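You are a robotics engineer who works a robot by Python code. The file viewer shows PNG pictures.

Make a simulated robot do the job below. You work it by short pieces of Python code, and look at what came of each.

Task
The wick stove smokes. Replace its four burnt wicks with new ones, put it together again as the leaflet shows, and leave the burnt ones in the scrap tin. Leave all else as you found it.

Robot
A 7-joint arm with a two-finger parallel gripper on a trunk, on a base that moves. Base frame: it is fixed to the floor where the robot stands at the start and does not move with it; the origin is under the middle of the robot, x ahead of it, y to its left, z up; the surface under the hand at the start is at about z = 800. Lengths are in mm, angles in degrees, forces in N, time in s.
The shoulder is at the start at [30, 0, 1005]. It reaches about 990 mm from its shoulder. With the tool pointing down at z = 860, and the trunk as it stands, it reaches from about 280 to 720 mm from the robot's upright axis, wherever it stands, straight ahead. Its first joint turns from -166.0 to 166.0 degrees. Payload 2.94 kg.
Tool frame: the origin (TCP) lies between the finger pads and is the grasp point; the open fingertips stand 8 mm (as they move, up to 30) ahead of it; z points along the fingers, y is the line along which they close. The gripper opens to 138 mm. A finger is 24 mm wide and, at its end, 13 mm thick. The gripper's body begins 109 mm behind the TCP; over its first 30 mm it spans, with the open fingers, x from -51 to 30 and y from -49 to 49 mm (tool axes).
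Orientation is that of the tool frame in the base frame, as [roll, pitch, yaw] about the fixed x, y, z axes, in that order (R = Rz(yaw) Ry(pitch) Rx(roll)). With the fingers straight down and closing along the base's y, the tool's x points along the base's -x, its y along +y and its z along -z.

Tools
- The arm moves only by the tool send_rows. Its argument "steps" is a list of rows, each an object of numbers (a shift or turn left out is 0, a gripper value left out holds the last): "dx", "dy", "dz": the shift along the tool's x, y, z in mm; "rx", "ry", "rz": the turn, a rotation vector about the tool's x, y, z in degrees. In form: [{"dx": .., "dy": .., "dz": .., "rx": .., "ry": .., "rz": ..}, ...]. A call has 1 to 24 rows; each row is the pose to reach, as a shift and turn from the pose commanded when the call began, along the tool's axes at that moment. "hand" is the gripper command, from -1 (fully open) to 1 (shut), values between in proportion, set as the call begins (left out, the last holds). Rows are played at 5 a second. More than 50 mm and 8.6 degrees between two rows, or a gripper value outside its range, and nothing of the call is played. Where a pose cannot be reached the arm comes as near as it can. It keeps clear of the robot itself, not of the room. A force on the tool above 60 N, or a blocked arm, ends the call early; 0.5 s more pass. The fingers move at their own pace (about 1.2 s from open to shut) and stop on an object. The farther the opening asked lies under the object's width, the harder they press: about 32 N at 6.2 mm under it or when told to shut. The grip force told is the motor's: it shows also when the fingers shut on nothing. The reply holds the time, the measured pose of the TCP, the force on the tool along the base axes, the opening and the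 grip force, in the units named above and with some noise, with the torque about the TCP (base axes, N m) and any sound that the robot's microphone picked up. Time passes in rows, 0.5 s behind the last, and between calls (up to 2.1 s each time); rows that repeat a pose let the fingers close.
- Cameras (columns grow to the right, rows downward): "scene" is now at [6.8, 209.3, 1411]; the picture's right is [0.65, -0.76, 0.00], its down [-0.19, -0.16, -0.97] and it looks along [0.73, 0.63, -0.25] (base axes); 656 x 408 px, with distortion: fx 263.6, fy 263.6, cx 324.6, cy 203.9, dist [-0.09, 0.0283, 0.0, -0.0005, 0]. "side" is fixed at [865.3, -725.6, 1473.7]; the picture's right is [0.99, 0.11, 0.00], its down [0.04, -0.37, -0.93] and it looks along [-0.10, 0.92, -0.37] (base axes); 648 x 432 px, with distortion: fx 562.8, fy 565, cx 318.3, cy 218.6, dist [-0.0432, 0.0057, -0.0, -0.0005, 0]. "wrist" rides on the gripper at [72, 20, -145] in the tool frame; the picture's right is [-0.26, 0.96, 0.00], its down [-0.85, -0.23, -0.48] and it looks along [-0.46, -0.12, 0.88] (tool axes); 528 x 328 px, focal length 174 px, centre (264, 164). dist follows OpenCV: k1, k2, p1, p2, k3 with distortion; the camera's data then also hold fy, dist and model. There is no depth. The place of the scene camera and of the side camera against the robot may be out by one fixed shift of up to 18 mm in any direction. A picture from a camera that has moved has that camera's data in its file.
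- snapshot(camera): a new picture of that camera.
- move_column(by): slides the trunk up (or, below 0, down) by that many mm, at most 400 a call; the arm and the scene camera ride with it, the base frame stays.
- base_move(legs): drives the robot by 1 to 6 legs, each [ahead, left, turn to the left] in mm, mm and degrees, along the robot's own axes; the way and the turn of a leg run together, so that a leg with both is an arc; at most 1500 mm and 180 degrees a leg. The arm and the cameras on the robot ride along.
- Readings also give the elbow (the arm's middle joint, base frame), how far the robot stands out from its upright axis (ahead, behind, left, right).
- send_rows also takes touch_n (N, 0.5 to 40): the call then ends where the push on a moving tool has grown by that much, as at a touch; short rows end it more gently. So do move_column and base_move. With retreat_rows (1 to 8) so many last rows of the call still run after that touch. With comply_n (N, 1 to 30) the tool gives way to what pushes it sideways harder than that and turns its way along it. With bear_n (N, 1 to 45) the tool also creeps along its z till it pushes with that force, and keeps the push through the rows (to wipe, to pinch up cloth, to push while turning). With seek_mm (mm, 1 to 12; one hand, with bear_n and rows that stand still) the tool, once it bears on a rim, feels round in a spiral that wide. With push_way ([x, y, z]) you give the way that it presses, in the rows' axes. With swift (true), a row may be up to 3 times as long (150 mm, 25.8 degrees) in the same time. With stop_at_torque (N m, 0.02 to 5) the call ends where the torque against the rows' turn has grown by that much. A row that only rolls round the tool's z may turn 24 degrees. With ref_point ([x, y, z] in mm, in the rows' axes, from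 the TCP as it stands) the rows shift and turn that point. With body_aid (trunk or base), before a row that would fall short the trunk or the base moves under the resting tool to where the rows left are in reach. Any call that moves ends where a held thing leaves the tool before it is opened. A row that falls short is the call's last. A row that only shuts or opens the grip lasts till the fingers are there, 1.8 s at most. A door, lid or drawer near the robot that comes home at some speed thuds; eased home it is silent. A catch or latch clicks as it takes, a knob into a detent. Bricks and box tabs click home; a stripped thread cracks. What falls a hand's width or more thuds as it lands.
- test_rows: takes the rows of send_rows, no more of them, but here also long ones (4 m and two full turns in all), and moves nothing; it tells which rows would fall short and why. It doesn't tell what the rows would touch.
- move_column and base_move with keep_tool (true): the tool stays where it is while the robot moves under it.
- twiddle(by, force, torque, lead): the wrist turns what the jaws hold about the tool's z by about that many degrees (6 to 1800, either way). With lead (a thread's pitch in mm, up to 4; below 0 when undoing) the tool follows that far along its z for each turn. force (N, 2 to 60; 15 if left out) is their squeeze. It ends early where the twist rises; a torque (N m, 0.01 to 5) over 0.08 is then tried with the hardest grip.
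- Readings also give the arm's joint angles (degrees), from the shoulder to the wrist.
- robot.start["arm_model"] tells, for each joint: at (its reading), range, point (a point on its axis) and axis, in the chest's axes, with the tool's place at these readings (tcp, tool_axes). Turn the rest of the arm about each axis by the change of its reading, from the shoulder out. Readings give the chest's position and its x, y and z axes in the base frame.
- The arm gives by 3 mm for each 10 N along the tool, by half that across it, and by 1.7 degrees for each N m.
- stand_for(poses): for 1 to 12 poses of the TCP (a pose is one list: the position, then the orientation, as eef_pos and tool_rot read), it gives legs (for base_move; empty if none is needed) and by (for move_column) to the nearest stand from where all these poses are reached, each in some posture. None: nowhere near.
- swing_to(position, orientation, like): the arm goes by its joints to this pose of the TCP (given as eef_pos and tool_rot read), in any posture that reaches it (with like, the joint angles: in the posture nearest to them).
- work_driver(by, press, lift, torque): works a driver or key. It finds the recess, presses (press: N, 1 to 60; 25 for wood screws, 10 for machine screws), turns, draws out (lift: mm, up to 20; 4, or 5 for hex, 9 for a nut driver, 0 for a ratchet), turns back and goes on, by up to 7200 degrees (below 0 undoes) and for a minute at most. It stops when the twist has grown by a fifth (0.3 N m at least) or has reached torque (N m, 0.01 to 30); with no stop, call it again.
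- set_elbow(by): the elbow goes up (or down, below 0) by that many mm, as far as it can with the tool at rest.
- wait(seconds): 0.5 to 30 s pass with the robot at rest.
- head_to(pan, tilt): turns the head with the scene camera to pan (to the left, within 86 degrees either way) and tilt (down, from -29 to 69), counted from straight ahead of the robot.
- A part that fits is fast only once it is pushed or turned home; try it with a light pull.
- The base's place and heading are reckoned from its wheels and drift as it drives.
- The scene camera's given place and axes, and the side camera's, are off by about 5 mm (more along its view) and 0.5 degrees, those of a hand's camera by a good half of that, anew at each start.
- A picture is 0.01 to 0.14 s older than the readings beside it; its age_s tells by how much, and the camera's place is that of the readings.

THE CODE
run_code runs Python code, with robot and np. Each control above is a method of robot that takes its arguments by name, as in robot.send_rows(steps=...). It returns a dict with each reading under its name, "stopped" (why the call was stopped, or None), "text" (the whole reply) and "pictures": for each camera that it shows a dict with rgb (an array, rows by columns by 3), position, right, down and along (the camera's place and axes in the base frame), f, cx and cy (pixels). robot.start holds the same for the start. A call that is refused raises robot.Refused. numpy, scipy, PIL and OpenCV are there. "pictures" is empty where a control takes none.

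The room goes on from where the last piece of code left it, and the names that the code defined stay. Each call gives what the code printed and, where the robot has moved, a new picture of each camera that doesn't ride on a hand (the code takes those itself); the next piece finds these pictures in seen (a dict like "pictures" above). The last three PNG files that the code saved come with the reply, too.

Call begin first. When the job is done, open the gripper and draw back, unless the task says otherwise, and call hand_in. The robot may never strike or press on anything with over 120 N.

Request:
begin()

```text
The code runs in /workdir/runs/start0.
time_s: 0.0
eef_pos: [427.8, 65.4, 1033.1]
tool_rot: [-180.0, 0.0, -179.9]
wrist_force: [-0.4, 0.5, 0.1]
ft_torque: [-0.01, 0.03, -0.01]
grip_width: 138.1
finger_force: 0.0
joint angles: [-5.5, 3.5, 3.9, 101.4, -0.3, 75.1, 9.5]
elbow: [85.4, 11.0, 1363.9]
trunk travel left (down, up): [-225.0, 229.0]
robot x, y, heading: [-0.6, 3.4, -0.1]
stands out: [479.0, 283.0, 294.0, 283.0]
chest position: [-0.4, -0.2, 1005.7]
chest axes: [[1.0, 0.0, 0.0], [0.0, 1.0, 0.0], [0.0, 0.0, 1.0]]
head pan, tilt: [40.6, 14.5]
at 0 s; pictures: scene, side
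```

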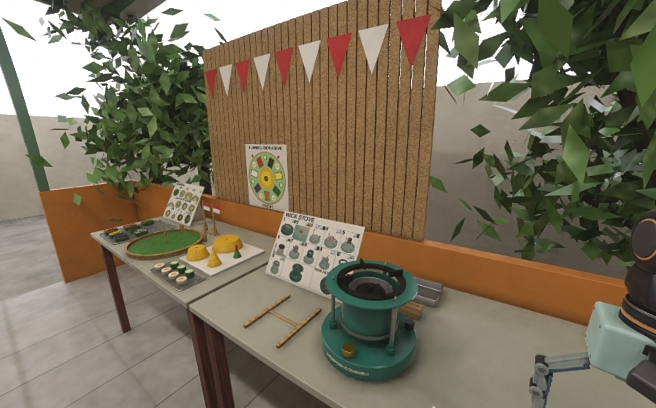

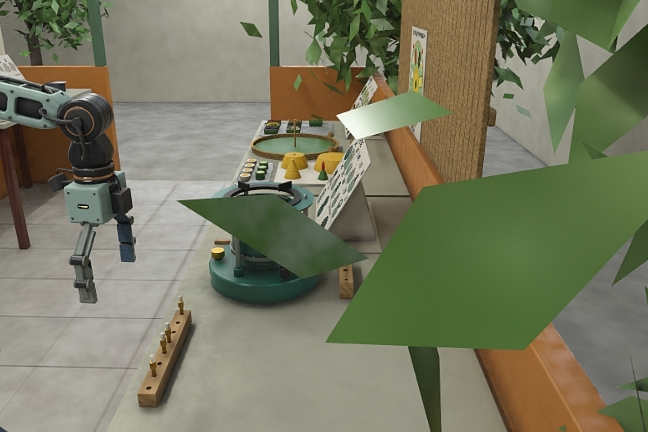

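```python
from PIL import Image
import json
print({k:(v if k not in('pictures','text') else None) for k,v in robot.start.items()})
r=robot.snapshot(camera='wrist')
print(r.keys()); 
for k,p in r['pictures'].items():
    print(k,{a:b for a,b in p.items() if a!='rgb'})
def sv(p,name,s=2,box=None):
    im=Image.fromarray(p['rgb'] if isinstance(p,dict) else p)
    if box: im=im.crop(box)
    im=im.resize((int(im.width*s),int(im.height*s)),Image.LANCZOS); im.save(name+'.png')
sv(r['pictures']['wrist'],'w')
p=robot.start['pictures']['scene']
print({a:b for a,b in p.items() if a!='rgb'})
sv(p,'s',5,(230,190,460,400))
```

```text
{'stopped': None, 'text': None, 'time_s': 0.0, 'eef_pos': [427.8, 65.4, 1033.1], 'tool_rot': [-180.0, 0.0, -179.9], 'wrist_force': [-0.4, 0.5, 0.1], 'ft_torque': [-0.01, 0.03, -0.01], 'grip_width': 138.1, 'finger_force': 0.0, 'joint angles': [-5.5, 3.5, 3.9, 101.4, -0.3, 75.1, 9.5], 'elbow': [85.4, 11.0, 1363.9], 'trunk travel left (down, up)': [-225.0, 229.0], 'robot x, y, heading': [-0.6, 3.4, -0.1], 'stands out': [479.0, 283.0, 294.0, 283.0], 'chest position': [-0.4, -0.2, 1005.7], 'chest axes': [[1.0, 0.0, 0.0], [0.0, 1.0, 0.0], [0.0, 0.0, 1.0]], 'head pan, tilt': [40.6, 14.5], 'pictures': None, 'arm_model': {'at': [-5.54, 3.46, 3.91, 101.43, -0.25, 75.11, 9.51], 'range': [[-164.0, 164.0], [-84.0, 118.0], [-147.0, 147.0], [2.0, 147.0], [-164.0, 164.0], [-115.0, 115.0], [-172.0, 172.0]], 'point': [[30.0, 0.0, -140.0], [30.0, 0.0, 0.0], [36.5, 0.6, 107.8], [85.3, 7.7, 357.3], [200.8, 26.9, 361.6], [427.6, 64.9, 300.4], [427.6, 64.9, 230.4]], 'axis': [[0.0, 0.0, -1.0], [-0.0966, 0.9953, 0.0], [0.0601, 0.0058, 0.9982], [-0.164, 0.9864, 0.0041], [0.9532, 0.1596, -0.2569], [-0.1652, 0.9863, -0.0002], [0.0001, -0.0002, -1.0]], 'slides': [False, False, False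, False, False, False, False], 'tcp': [427.6, 64.8, 28.4], 'tool_axes': [[-1.0, 0.0001, -0.0001], [0.0001, 1.0, -0.0002], [0.0001, -0.0002, -1.0]]}}
dict_keys(['stopped', 'text', 'taken', 'pictures'])
wrist {'position': array([ 355.2,   84.1, 1177.9]), 'right': array([2.633e-01, 9.647e-01, 2.000e-04]), 'down': array([ 0.8481, -0.2315,  0.4766]), 'along': array([ 0.4598, -0.1254, -0.8791]), 'f': 173.8, 'cx': 264.0, 'cy': 164.0, 'age_s': 0.047}
{'position': array([   6.8,  209.3, 1411. ]), 'right': array([ 0.6507, -0.7594,  0.    ]), 'down': array([-0.1906, -0.1633, -0.968 ]), 'along': array([ 0.735 ,  0.6298, -0.251 ]), 'f': 263.6, 'cx': 324.6, 'cy': 203.9, 'fy': 263.6, 'dist': array([-0.09  ,  0.0283,  0.    , -0.0005,  0.    ]), 'model': 'radial', 'age_s': 0.026}
at 0 s; pictures: w.png, s.png
```

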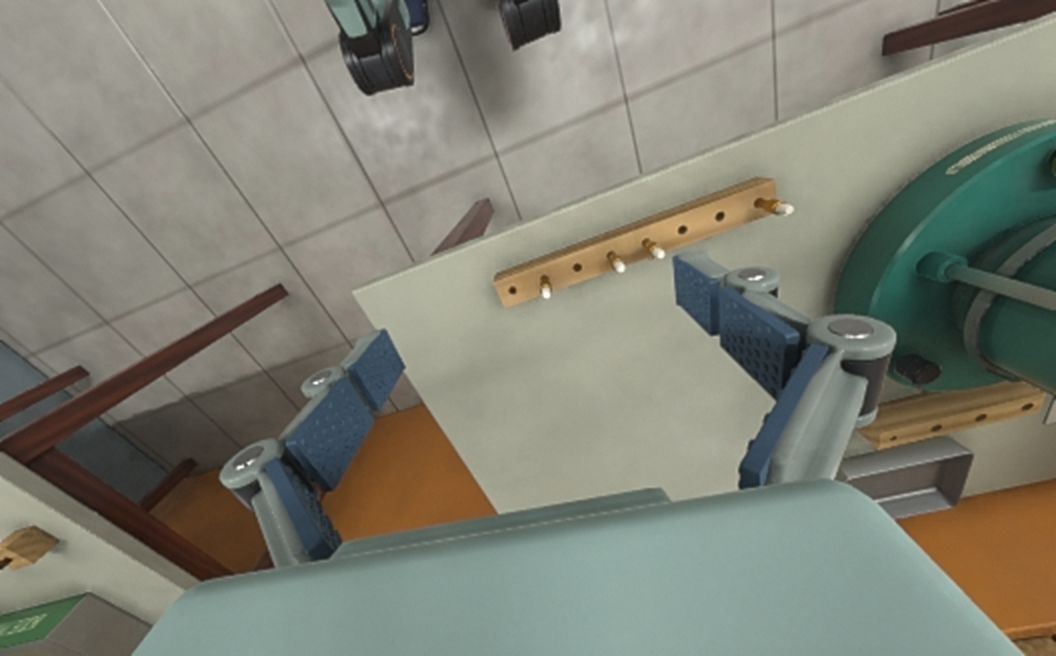

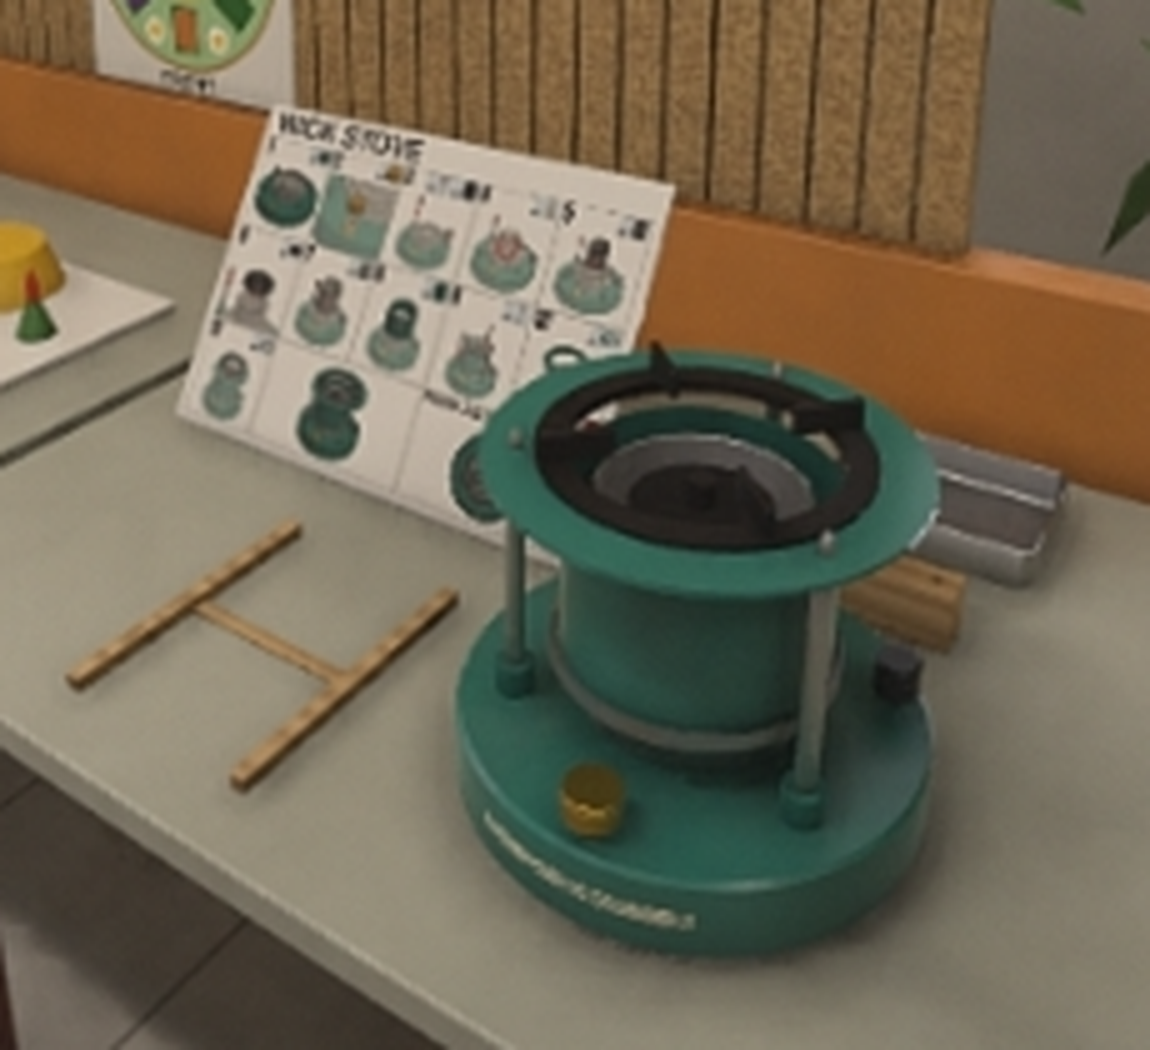

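```python
import cv2
from scipy.spatial.transform import Rotation as Rot
np.set_printoptions(precision=1,suppress=True)
def K_of(p): return np.array([[p['f'],0,p['cx']],[0,p.get('fy',p['f']),p['cy']],[0,0,1.]])
def ray(p,u,v):
    d=p.get('dist',None)
    if d is not None:
        xy=cv2.undistortPointsIter(np.array([[[u,v]]],float),K_of(p),np.array(d,float),None,None,(3,50,1e-9))[0,0]
    else: xy=np.array([(u-p['cx'])/p['f'],(v-p['cy'])/p['f']])
    w=xy[0]*np.array(p['right'])+xy[1]*np.array(p['down'])+np.array(p['along'])
    return np.array(p['position'],float),w/np.linalg.norm(w)
def onz(p,u,v,z):
    o,w=ray(p,u,v); return o+w*(z-o[2])/w[2]
def proj(p,P):
    P=np.atleast_2d(np.array(P,float))-np.array(p['position'])
    c=np.stack([P@p['right'],P@p['down'],P@p['along']],1)
    d=p.get('dist',None)
    uv,_=cv2.projectPoints(c,np.zeros(3),np.zeros(3),K_of(p),np.array(d,float) if d is not None else np.zeros(5))
    return uv[:,0,:].squeeze()
def tri(obs):
    A=np.zeros((3,3));b=np.zeros(3);rs=[]
    for p,u,v in obs:
        o,w=ray(p,u,v);M=np.eye(3)-np.outer(w,w);A+=M;b+=M@o;rs.append((o,M))
    X=np.linalg.solve(A,b)
    return X,[round(float(np.linalg.norm(M@(X-o))),1) for o,M in rs]
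S0=robot.start['pictures']['scene'];D0=robot.start['pictures']['side'];W0=r['pictures']['wrist']
print('leaflet bl',onz(S0,265,273,800),'H',onz(S0,245,327,800),onz(S0,289,295,800),onz(S0,278,347,800),onz(S0,321,309,800))
print('table corner',onz(W0,177,146,800),onz(W0,500,25,800),onz(S0,188,305,800))
print('rack',onz(W0,250,145,820),onz(W0,385,97,820))
print('filler',tri([(S0,348.5,347),(D0,217,250)]))
print('tin',onz(W0,455,238,810),onz(S0,430,292,810))
print('stove',onz(S0,370,283,1000),onz(D0,265,195,1000), tri([(S0,370,284),(D0,265,195)]))
sv(D0,'d',4,(120,120,400,420))
```

```text
leaflet bl [ 652.1 1124.5  800. ] H [384.4 881.6 800. ] [607.3 910.3 800. ] [400.9 731.7 800. ] [624.  755.4 800. ]
table corner [ 452.9 -153.7  800. ] [396.9 494.9 800. ] [ 305.4 1144.3  800. ]
rack [488.1  15.8 820. ] [461.7 298.1 820. ]
filler (array([468.8, 522.4, 877.9]), [2.7, 2.7])
tin [959.5 539.2 810. ] [973.1 480.4 810. ]
stove [ 603.3  547.4 1000. ] [ 579.5  596.1 1000. ] (array([ 588.7,  540. , 1013.9]), [6.3, 6.3])
at 0 s; pictures: d.png
```

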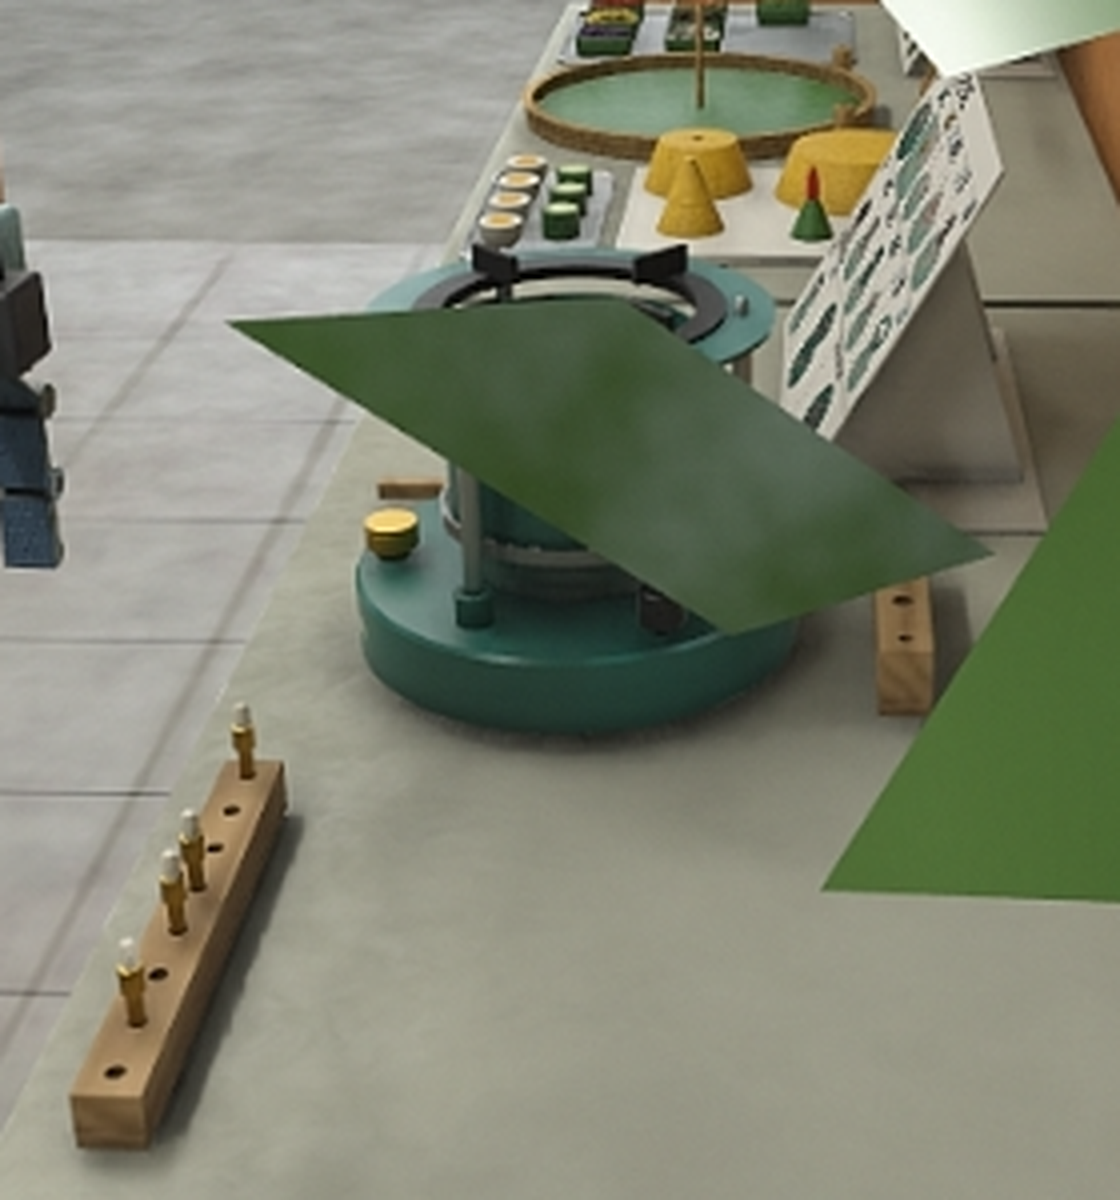

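```python
r=robot.head_to(pan=86,tilt=45); print(r['text']); print(r['pictures'].keys())
sv(robot.snapshot(camera='scene')['pictures']['scene'],'a',1.5)
r=robot.head_to(pan=10,tilt=50)
sv(robot.snapshot(camera='scene')['pictures']['scene'],'b',2)
```

```text
time_s: 1.5
eef_pos: [427.8, 65.4, 1033.1]
tool_rot: [-180.0, 0.0, -179.9]
wrist_force: [0.1, 0.0, 0.5]
ft_torque: [0.01, 0.04, -0.02]
grip_width: 138.1
finger_force: 0.0
joint angles: [-5.5, 3.5, 3.9, 101.4, -0.3, 75.1, 9.5]
elbow: [85.4, 11.0, 1363.9]
trunk travel left (down, up): [-225.0, 229.0]
robot x, y, heading: [-0.6, 3.4, -0.1]
stands out: [479.0, 283.0, 283.0, 283.0]
chest position: [-0.4, -0.2, 1005.7]
chest axes: [[1.0, 0.0, 0.0], [0.0, 1.0, 0.0], [0.0, 0.0, 1.0]]
head pan, tilt: [85.9, 44.9]
dict_keys([])
at 3 s; pictures: scene, side, a.png, b.png
```

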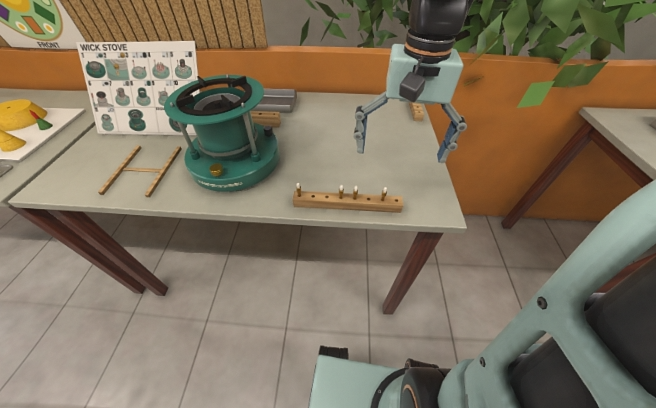

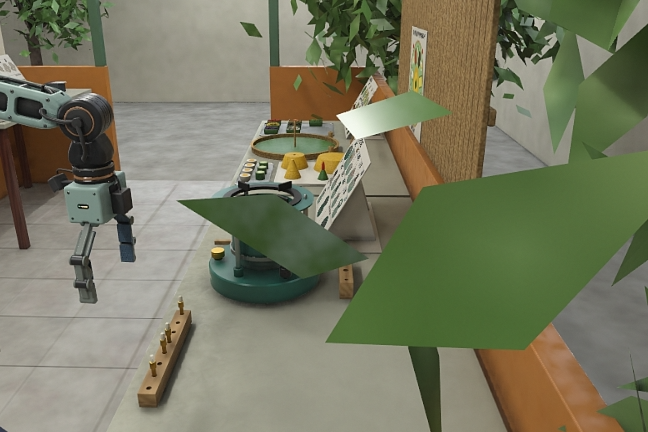

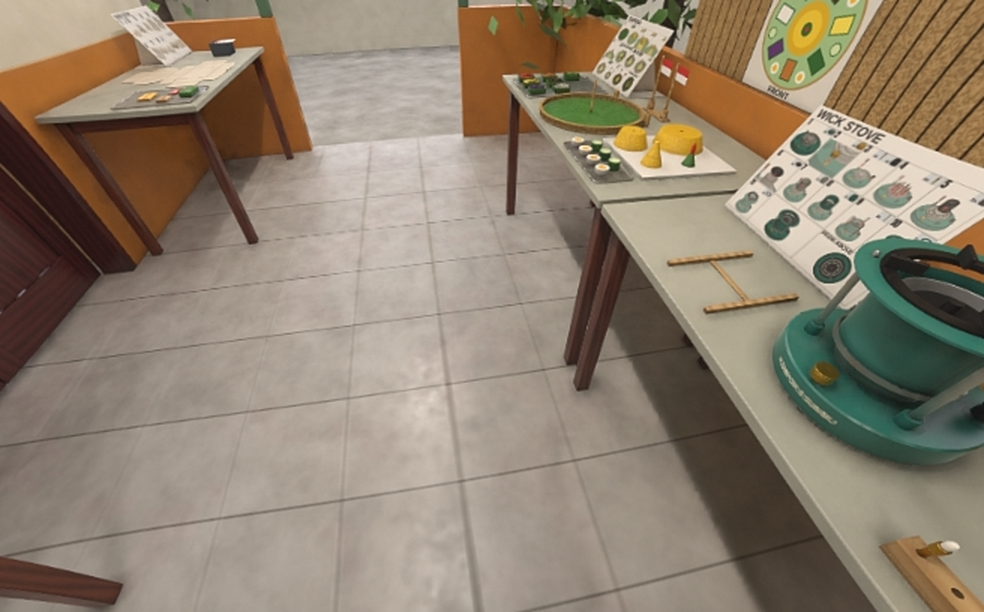

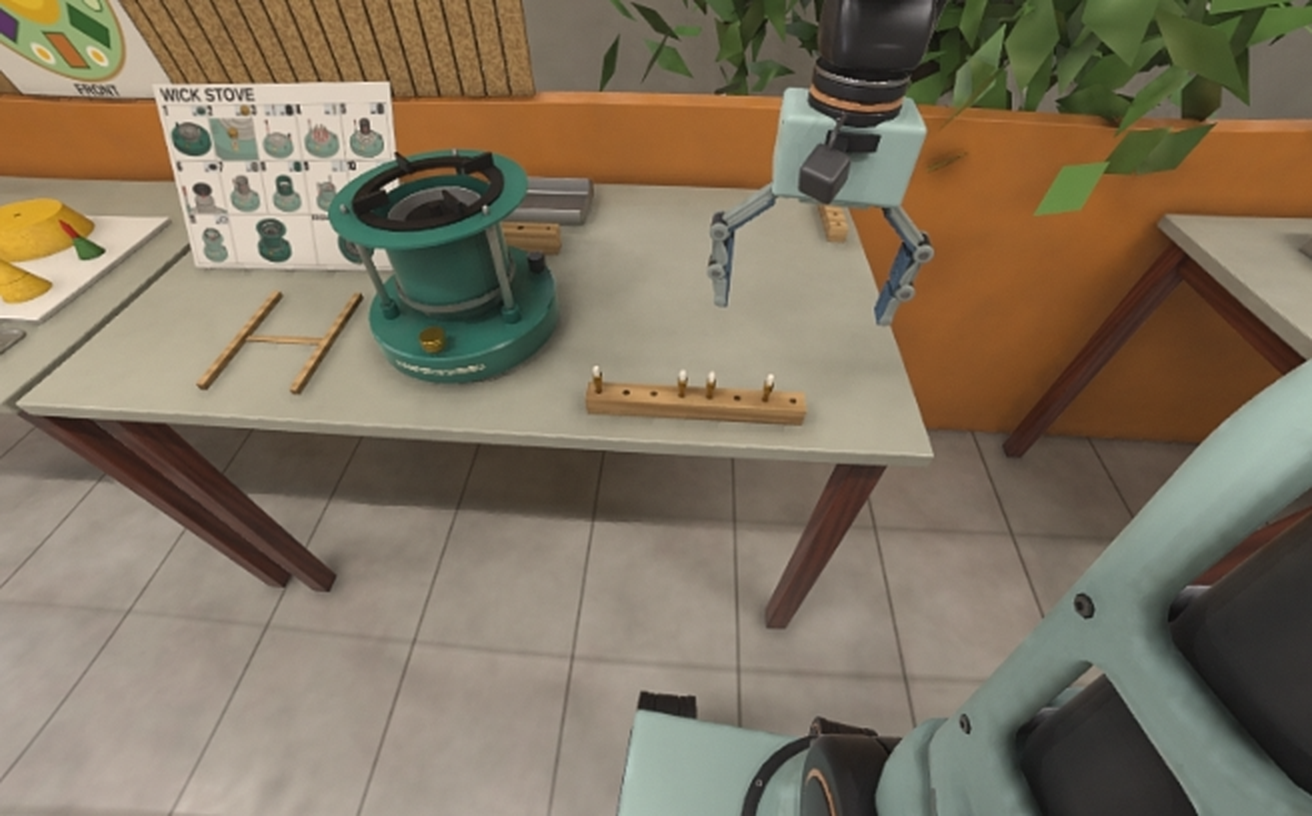

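```python
ST={}
def upd(r):
    if 'eef_pos' in r:
        ST.update({k:v for k,v in r.items() if k!='pictures'})
    return r
def Rm(rpy): return Rot.from_euler('xyz',rpy,degrees=True).as_matrix()
def rpy(R): return Rot.from_matrix(R).as_euler('xyz',degrees=True)
def P(): return np.array(ST['eef_pos'],float)
def RR(): return Rm(ST['tool_rot'])
def show(r=None):
    s=ST
    print('t',s['time_s'],'pos',s['eef_pos'],'rot',s['tool_rot'],'F',s['wrist_force'],'T',s['ft_torque'],'w',s['grip_width'],'gf',s['finger_force'],'stop',s['stopped'])
    ex=[l for l in s['text'].split('\n') if not any(l.startswith(k) for k in('time_s','eef_pos','tool_rot','wrist_force','ft_torque','grip_width','finger_force','joint angles','elbow','trunk travel','robot x','stands out','chest ','head pan'))]
    if ex: print('   ',ex)
def J(): print('J',ST['joint angles'],'elbow',ST['elbow'],'base',ST['robot x, y, heading'],'trunk',ST['trunk travel left (down, up)'])
def snap(c='wrist'): return robot.snapshot(camera=c)['pictures'][c]
upd(robot.move_column(by=150));show();J()
upd(robot.base_move(legs=[[0,0,6],[0,750,0]]));show();J()
upd(robot.head_to(pan=0,tilt=40))
S1=snap('scene'); sv(S1,'a',2)
```

```text
t 5.8 pos [428.5, 65.5, 1182.6] rot [-180.0, 0.0, -179.9] F [0.0, 0.1, -0.3] T [-0.01, -0.03, -0.01] w 138.1 gf 0.1 stop None
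J [-5.8, 3.5, 3.6, 101.5, -0.2, 75.1, 9.5] elbow [85.2, 8.3, 1511.3] base [-0.6, 3.4, -0.1] trunk [-375.0, 79.0]
t 13.2 pos [335.0, 856.3, 1182.6] rot [180.0, -0.1, -173.6] F [0.0, 0.6, 0.1] T [0.02, 0.0, 0.01] w 138.1 gf 0.1 stop None
J [-5.8, 3.4, 3.7, 101.4, -0.3, 75.2, 9.5] elbow [-0.8, 760.6, 1512.1] base [-85.2, 743.9, 6.4] trunk [-375.0, 79.0]
at 14 s; pictures: scene, side, a.png
```

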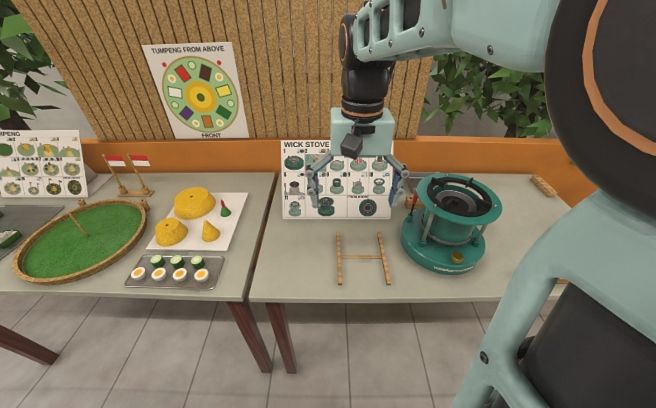

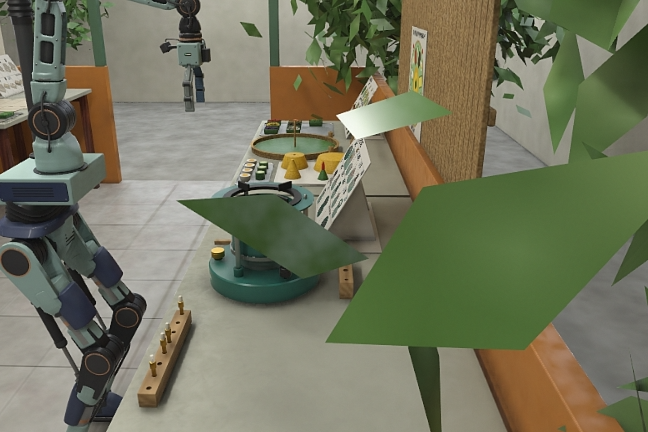

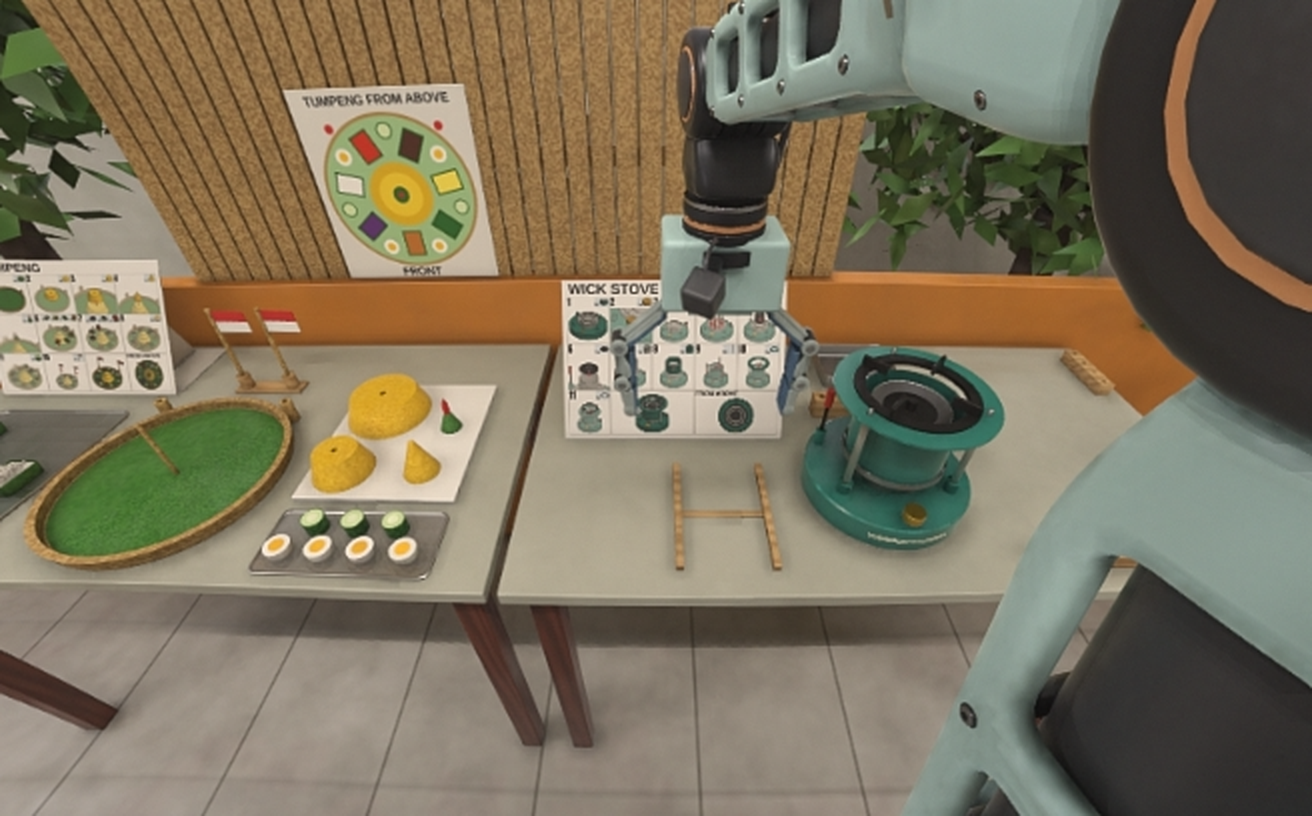

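```python
print(tri([(S1,281,141),(S0,285.3,211)]),tri([(S1,393,141),(S0,365,227)]),tri([(S1,283,218.5),(S0,265.5,273)]))
print(onz(S1,283,218.5,800),onz(S1,390,218.5,800))
print('edge',onz(S1,250,298,800),onz(S1,490,298,800), 'back',onz(S1,280,173,800),onz(S1,530,175,800))
print('stove',tri([(S1,457,203),(S0,370.5,287)]), 'filler',tri([(S1,457,256),(S0,348.5,348)]))
print(ST['stands out'])
sv(S1,'a',6,(390,150,570,290))
```

```text
(array([ 809.4, 1146.9, 1058.8]), [0.6, 0.6]) (array([ 854.3,  726.2, 1061.7]), [1.2, 1.2]) (array([ 660.6, 1130.8,  795.9]), [1.7, 1.7])
[ 658.8 1129.7  800. ] [705.7 709.  800. ]
edge [ 307.5 1148.9  800. ] [380.6 427.4 800. ] back [ 975.8 1220.   800. ] [1112.2  -43.2  800. ]
stove (array([589.3, 537.9, 995.1]), [2.1, 2.1]) filler (array([476.4, 527.5, 870.4]), [0.7, 0.7])
[478.0, 283.0, 283.0, 283.0]
at 14 s; pictures: a.png
```

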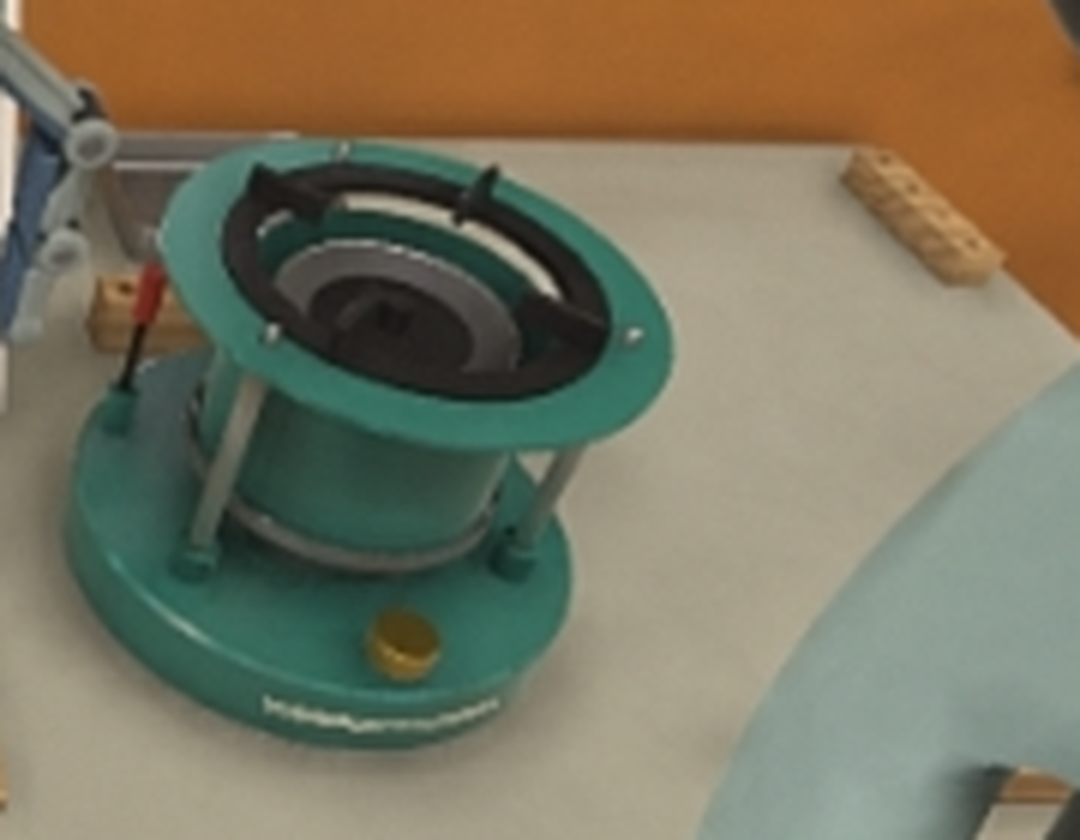

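```python
RD=np.diag([-1.,1,-1])
def Rz(a): return Rot.from_euler('z',a,degrees=True).as_matrix()
def Ry(a): return Rot.from_euler('y',a,degrees=True).as_matrix()
def Rx(a): return Rot.from_euler('x',a,degrees=True).as_matrix()
def mkrows(pos,R,step=40,ang=7.5,p0=None,R0=None):
    p0=P() if p0 is None else p0; R0=RR() if R0 is None else R0
    d=R0.T@(np.array(pos,float)-p0); rv=Rot.from_matrix(R0.T@R).as_rotvec(degrees=True) if R is not None else np.zeros(3)
    n=int(max(1,np.ceil(np.linalg.norm(d)/step),np.ceil(np.linalg.norm(rv)/ang)))
    return d,rv,n
def row(d,rv=(0,0,0)): return dict(dx=float(d[0]),dy=float(d[1]),dz=float(d[2]),rx=float(rv[0]),ry=float(rv[1]),rz=float(rv[2]))
def goto(pos,R=None,step=40,ang=7.5,hold=1,quiet=False,**kw):
    for it in range(6):
        d,rv,n=mkrows(pos,R,step,ang)
        m=min(n,24-hold)
        rows=[row(d*(i+1)/n,rv*(i+1)/n) for i in range(m)]
        if m==n: rows+=[rows[-1]]*hold
        r=upd(robot.send_rows(steps=rows,**kw))
        if r['stopped'] or m==n: break
    if not quiet or r['stopped']: show()
    return r
def test(pos,R):
    d,rv,n=mkrows(pos,R); n=min(n,8)
    print(robot.test_rows(steps=[row(d*(i+1)/n,rv*(i+1)/n) for i in range(n)])['text'])
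LBL=np.array([660,1130,800.]); LU=np.array([np.sin(np.radians(6.3)),-np.cos(np.radians(6.3)),0]); LX=np.array([np.cos(np.radians(6.3)),np.sin(np.radians(6.3)),0])
LV=LX*0.5+np.array([0,0,.866]); LN=-LX*.866+np.array([0,0,.5])
RL=Rz(6.3)@Ry(-60)@RD
def LP(u,v,n=0): return LBL+LU*u+LV*v+LN*n
tgt=LP(210,220,100);print(tgt);test(tgt,RL)
```

```text
[ 706.3  923.8 1040.5]
every row is in reach
at 14 s; pictures: scene, side
```

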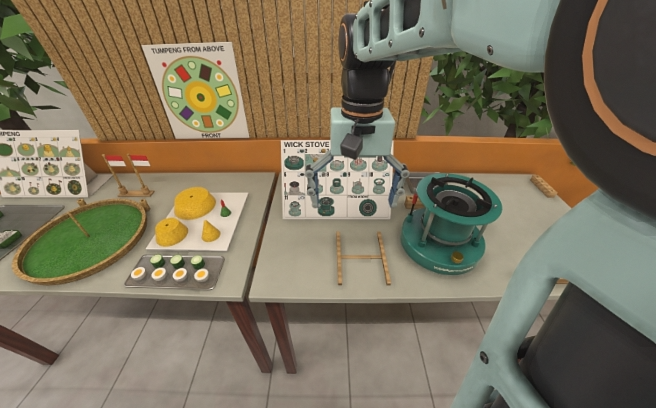

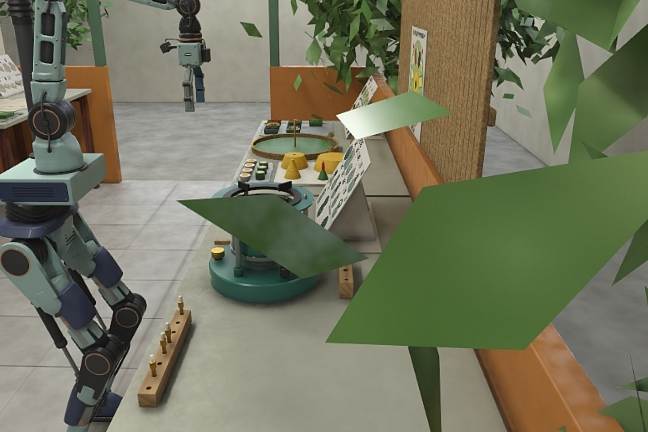

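```python
goto(tgt,RL);J()
def rect(p,O,U,V,w,h,s,interp=cv2.INTER_LANCZOS4):
    # image of plane: O top-left corner, U right, V down
    xs,ys=np.meshgrid((np.arange(int(w*s))+.5)/s,(np.arange(int(h*s))+.5)/s)
    X=O+xs[...,None]*U+ys[...,None]*V-np.array(p['position'])
    a=X@p['right'];b=X@p['down'];c=X@p['along'];a=a/c;b=b/c
    d=p.get('dist',None)
    if d is not None:
        r2=a*a+b*b;k=1+d[0]*r2+d[1]*r2*r2
        a,b=a*k+2*d[2]*a*b+d[3]*(r2+2*a*a),b*k+d[2]*(r2+2*b*b)+2*d[3]*a*b
    return cv2.remap(p['rgb'],(a*p['f']+p['cx']).astype(np.float32),(b*p.get('fy',p['f'])+p['cy']).astype(np.float32),interp)
w=snap(); sv(w,'w',2)
Image.fromarray(rect(w,LP(-20,320),LU,-LV,460,340,3)).save('a.png')
```

```text
t 17.2 pos [705.9, 921.7, 1042.1] rot [180.0, 60.0, -173.9] F [0.5, -0.3, 0.1] T [-0.02, 0.0, 0.01] w 138.1 gf 0.2 stop None
    ["joints allow a turn about the tool's z of: [310.0, -320.0]"]
J [-30.0, 46.6, -29.6, 91.1, -13.5, -13.1, 35.8] elbow [186.9, 900.2, 1380.5] base [-85.2, 743.9, 6.4] trunk [-375.0, 79.0]
at 17 s; pictures: scene, side, w.png, a.png
```

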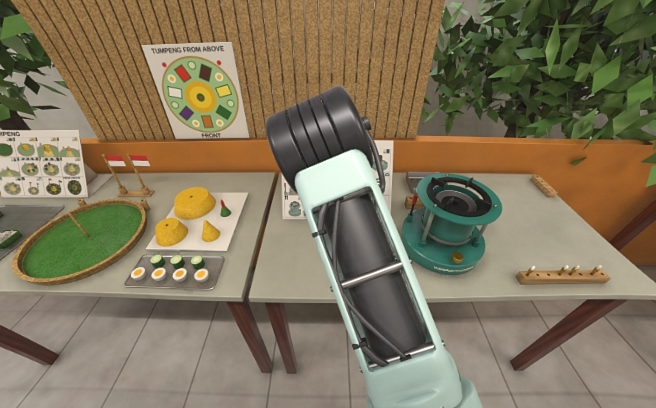

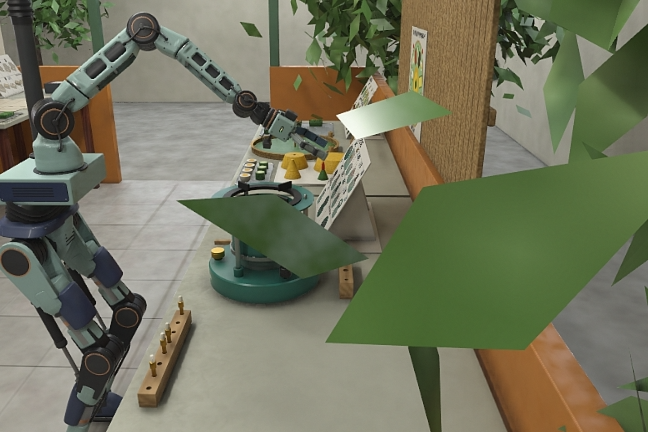

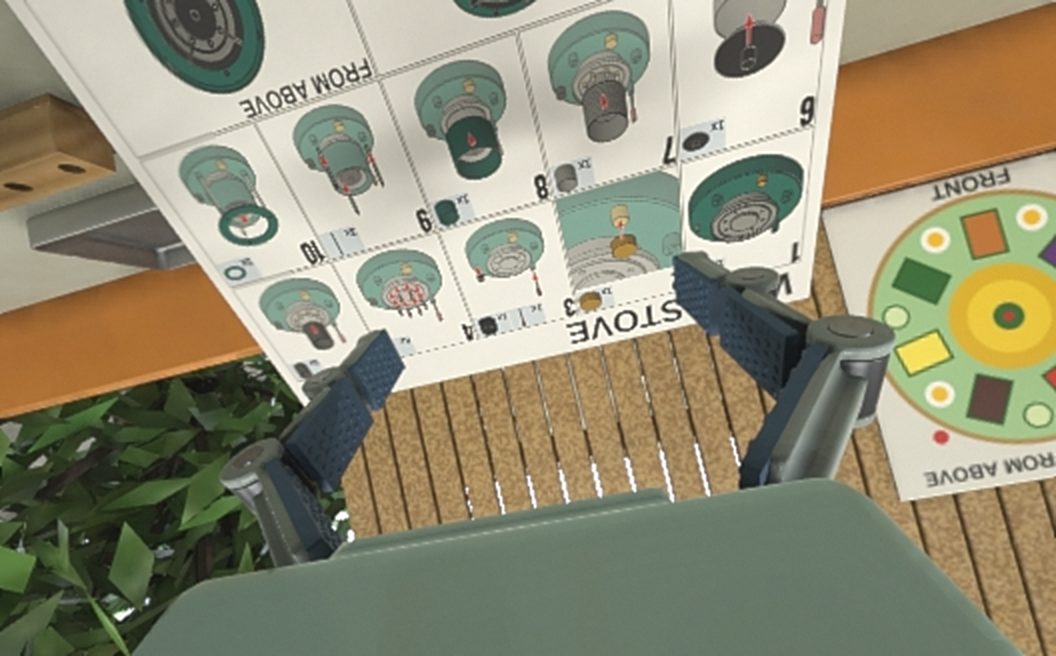

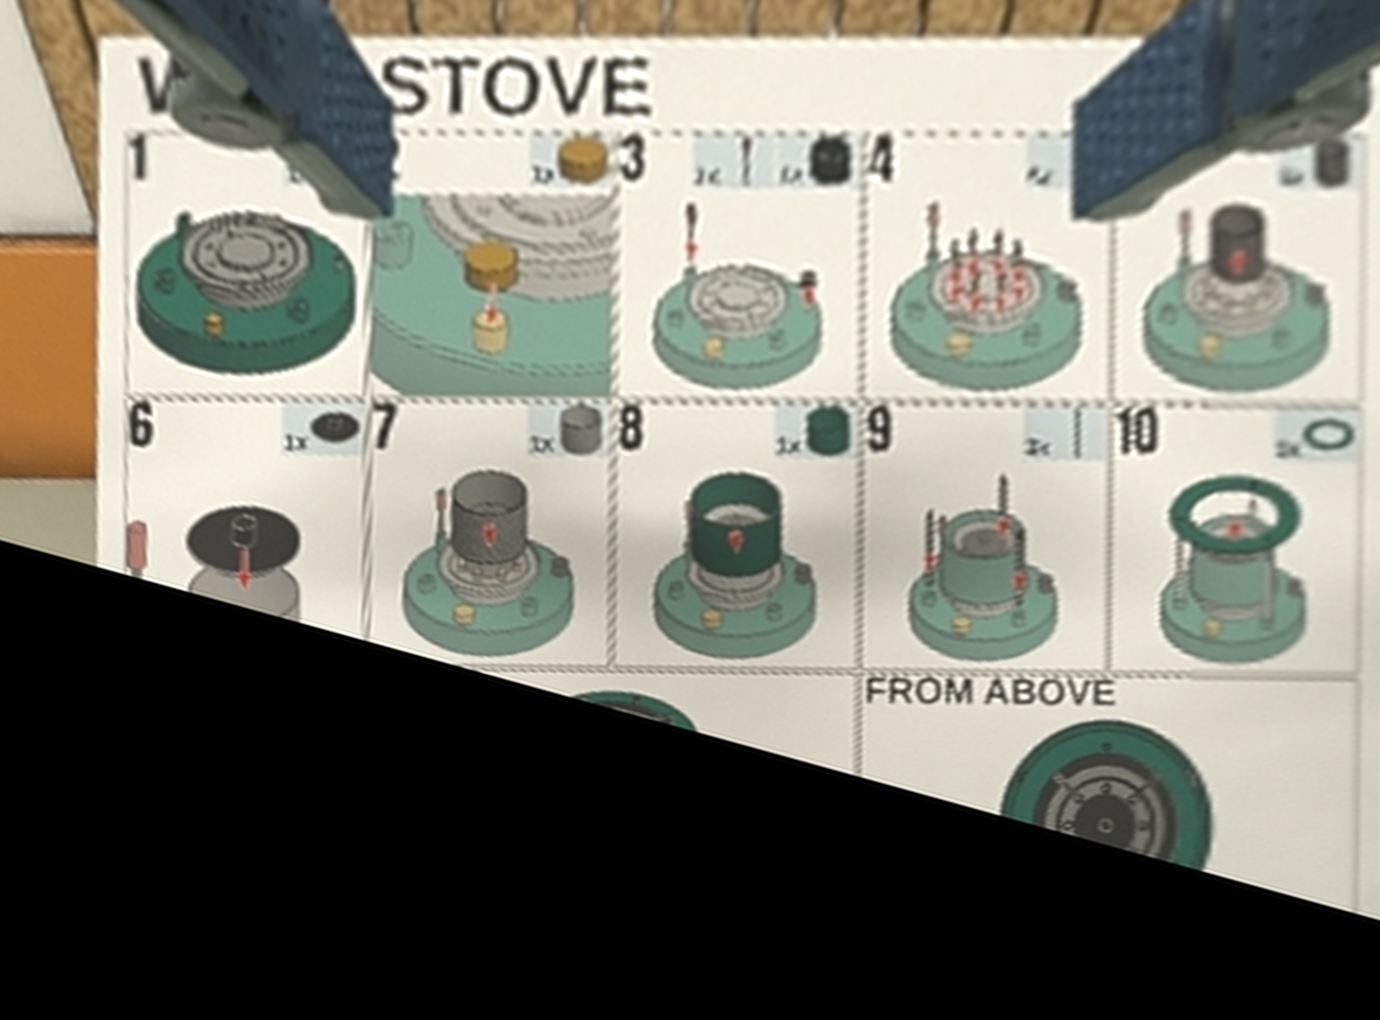

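```python
LW={}
for v in (305,215,120):
    us=(90,210,330) if v!=215 else (330,210,90)
    for u in us:
        goto(LP(u,v,32),RL,quiet=True,hold=2)
        LW[(u,v)]=snap()
show()
def panel(key,u0,u1,v0,v1,s=6): return rect(LW[key],LP(u0,v1,-4),LU,-LV,u1-u0,v1-v0,s)
Image.fromarray(np.hstack([panel((90,305),15,185,185,285,4),panel((210,305),180,265,185,285,4),panel((330,305),262,432,185,285,4)])).save('a.png')
Image.fromarray(np.hstack([panel((90,215),15,185,95,195,4),panel((210,215),180,265,95,195,4),panel((330,215),262,432,95,195,4)])).save('b.png')
Image.fromarray(np.hstack([panel((90,120),15,125,0,105,4),panel((210,120),120,265,0,105,4),panel((330,120),262,432,0,105,4)])).save('c.png')
```

```text
t 29.1 pos [730.7, 805.0, 917.0] rot [-179.9, 60.2, -173.7] F [1.0, -0.3, -1.1] T [-0.05, 0.01, -0.01] w 138.1 gf 0.1 stop None
    ['mean force: [-0.24, -0.29, -0.17]', "joints allow a turn about the tool's z of: [300.0, -300.0]"]
at 29 s; pictures: scene, side, a.png, b.png, c.png
```

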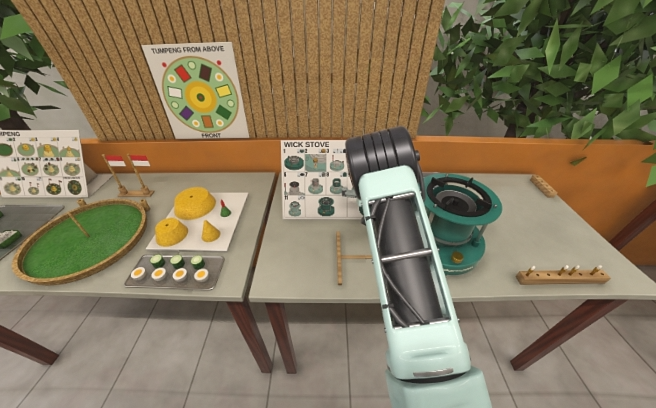

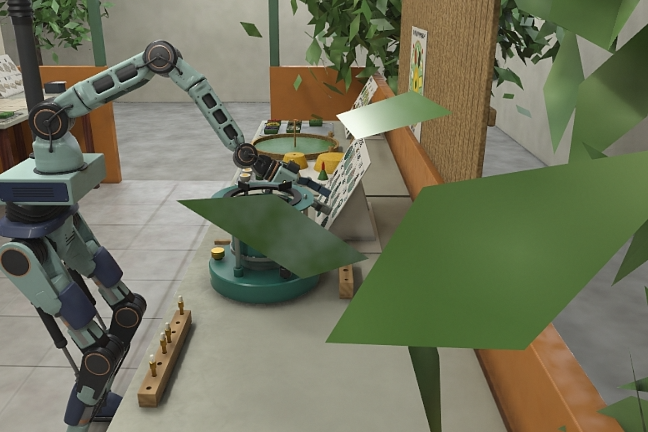

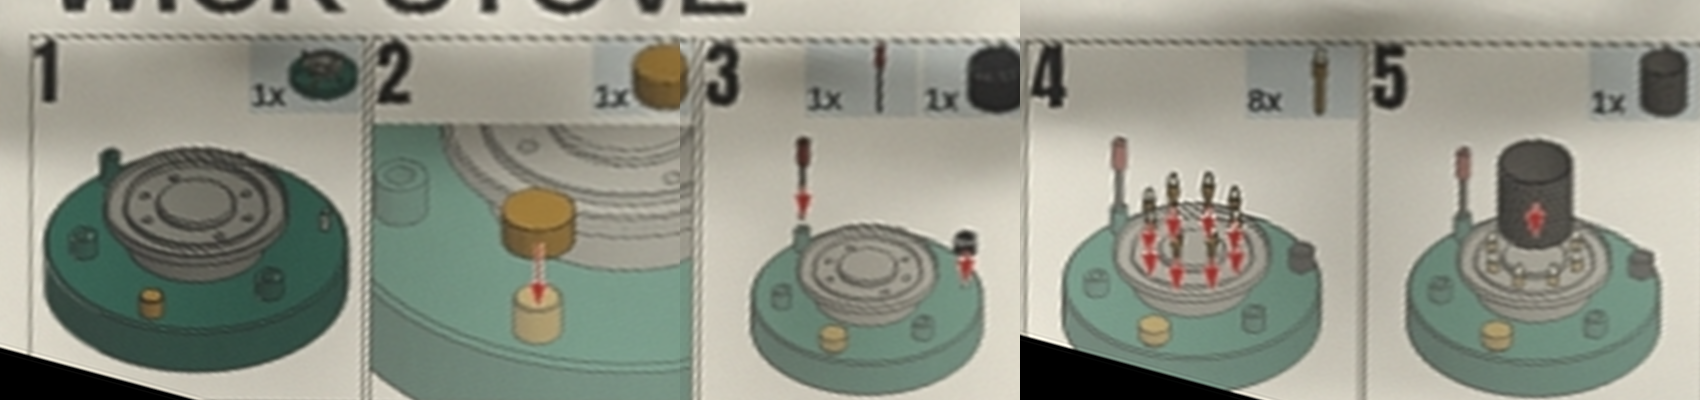

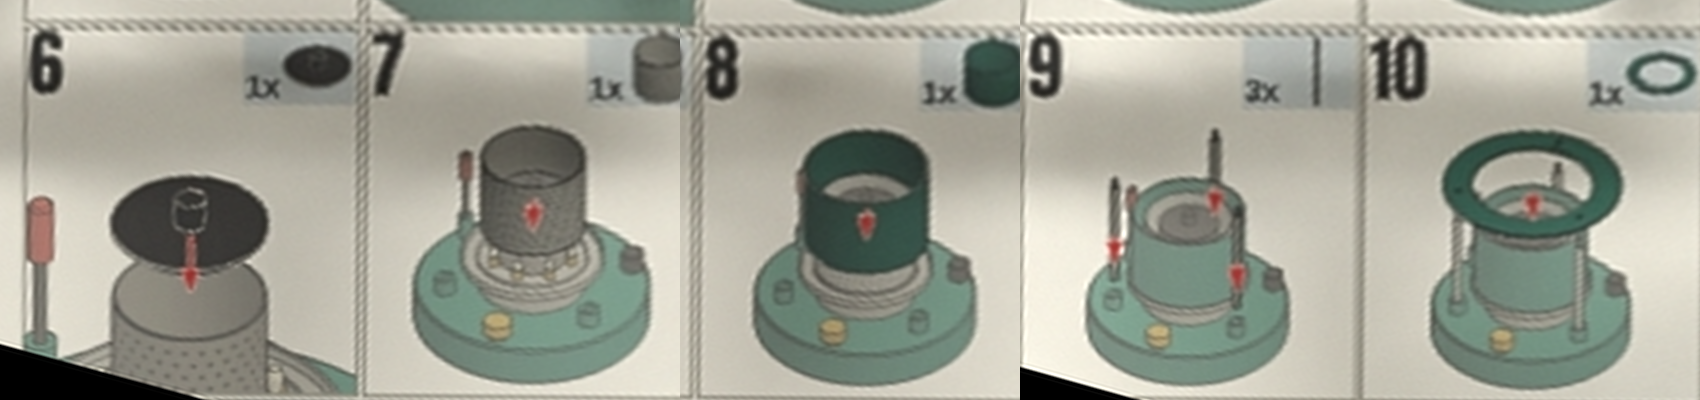

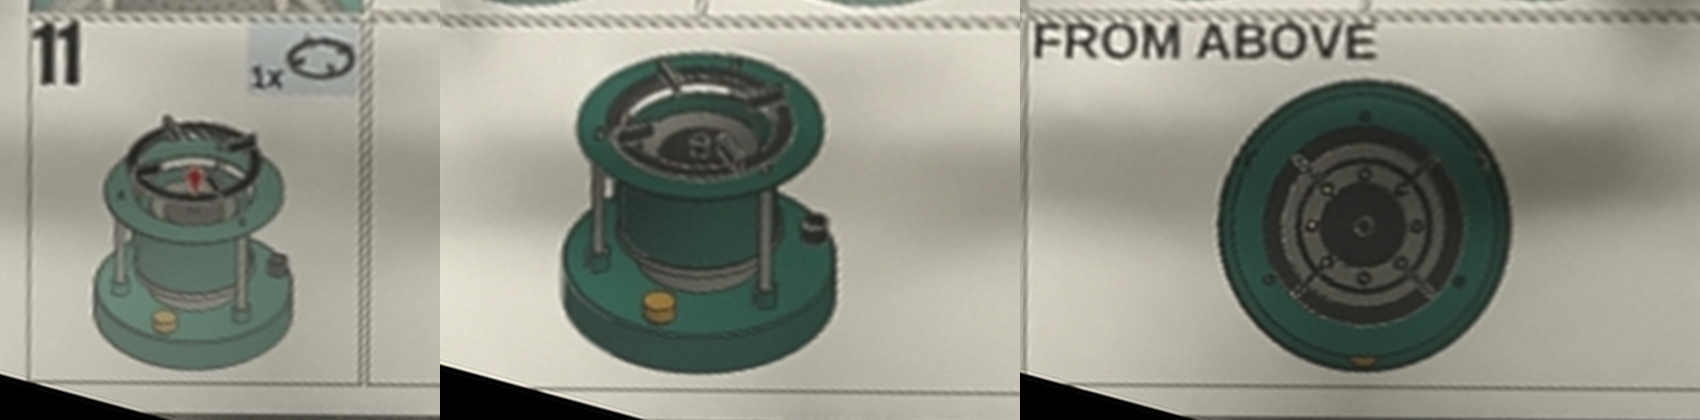

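```python
goto(LP(230,200,90),RL,quiet=True)
RT=Rz(6.3)@RD
goto([420,880,1200],RT);J()
upd(robot.base_move(legs=[[0,-380,0]]));show();J()
upd(robot.head_to(pan=0,tilt=45))
```

```text
t 33.1 pos [423.7, 879.0, 1203.8] rot [-179.7, 0.1, -173.3] F [0.0, 0.5, 0.3] T [0.02, 0.02, -0.02] w 138.1 gf 0.0 stop None
    ["joints allow a turn about the tool's z of: [170.0, -190.0]"]
J [-5.0, 17.5, 5.5, 80.0, -1.9, 82.3, 10.2] elbow [85.7, 776.9, 1486.9] base [-85.2, 743.9, 6.4] trunk [-375.0, 79.0]
t 36.8 pos [462.0, 506.6, 1203.6] rot [-179.9, 0.2, -173.6] F [0.0, -0.3, 0.4] T [-0.01, -0.03, 0.02] w 138.1 gf 0.1 stop None
J [-5.0, 17.6, 5.4, 79.9, -1.8, 82.4, 10.2] elbow [124.3, 407.9, 1488.8] base [-40.0, 373.7, 6.0] trunk [-375.0, 79.0]
at 38 s; pictures: scene, side
```

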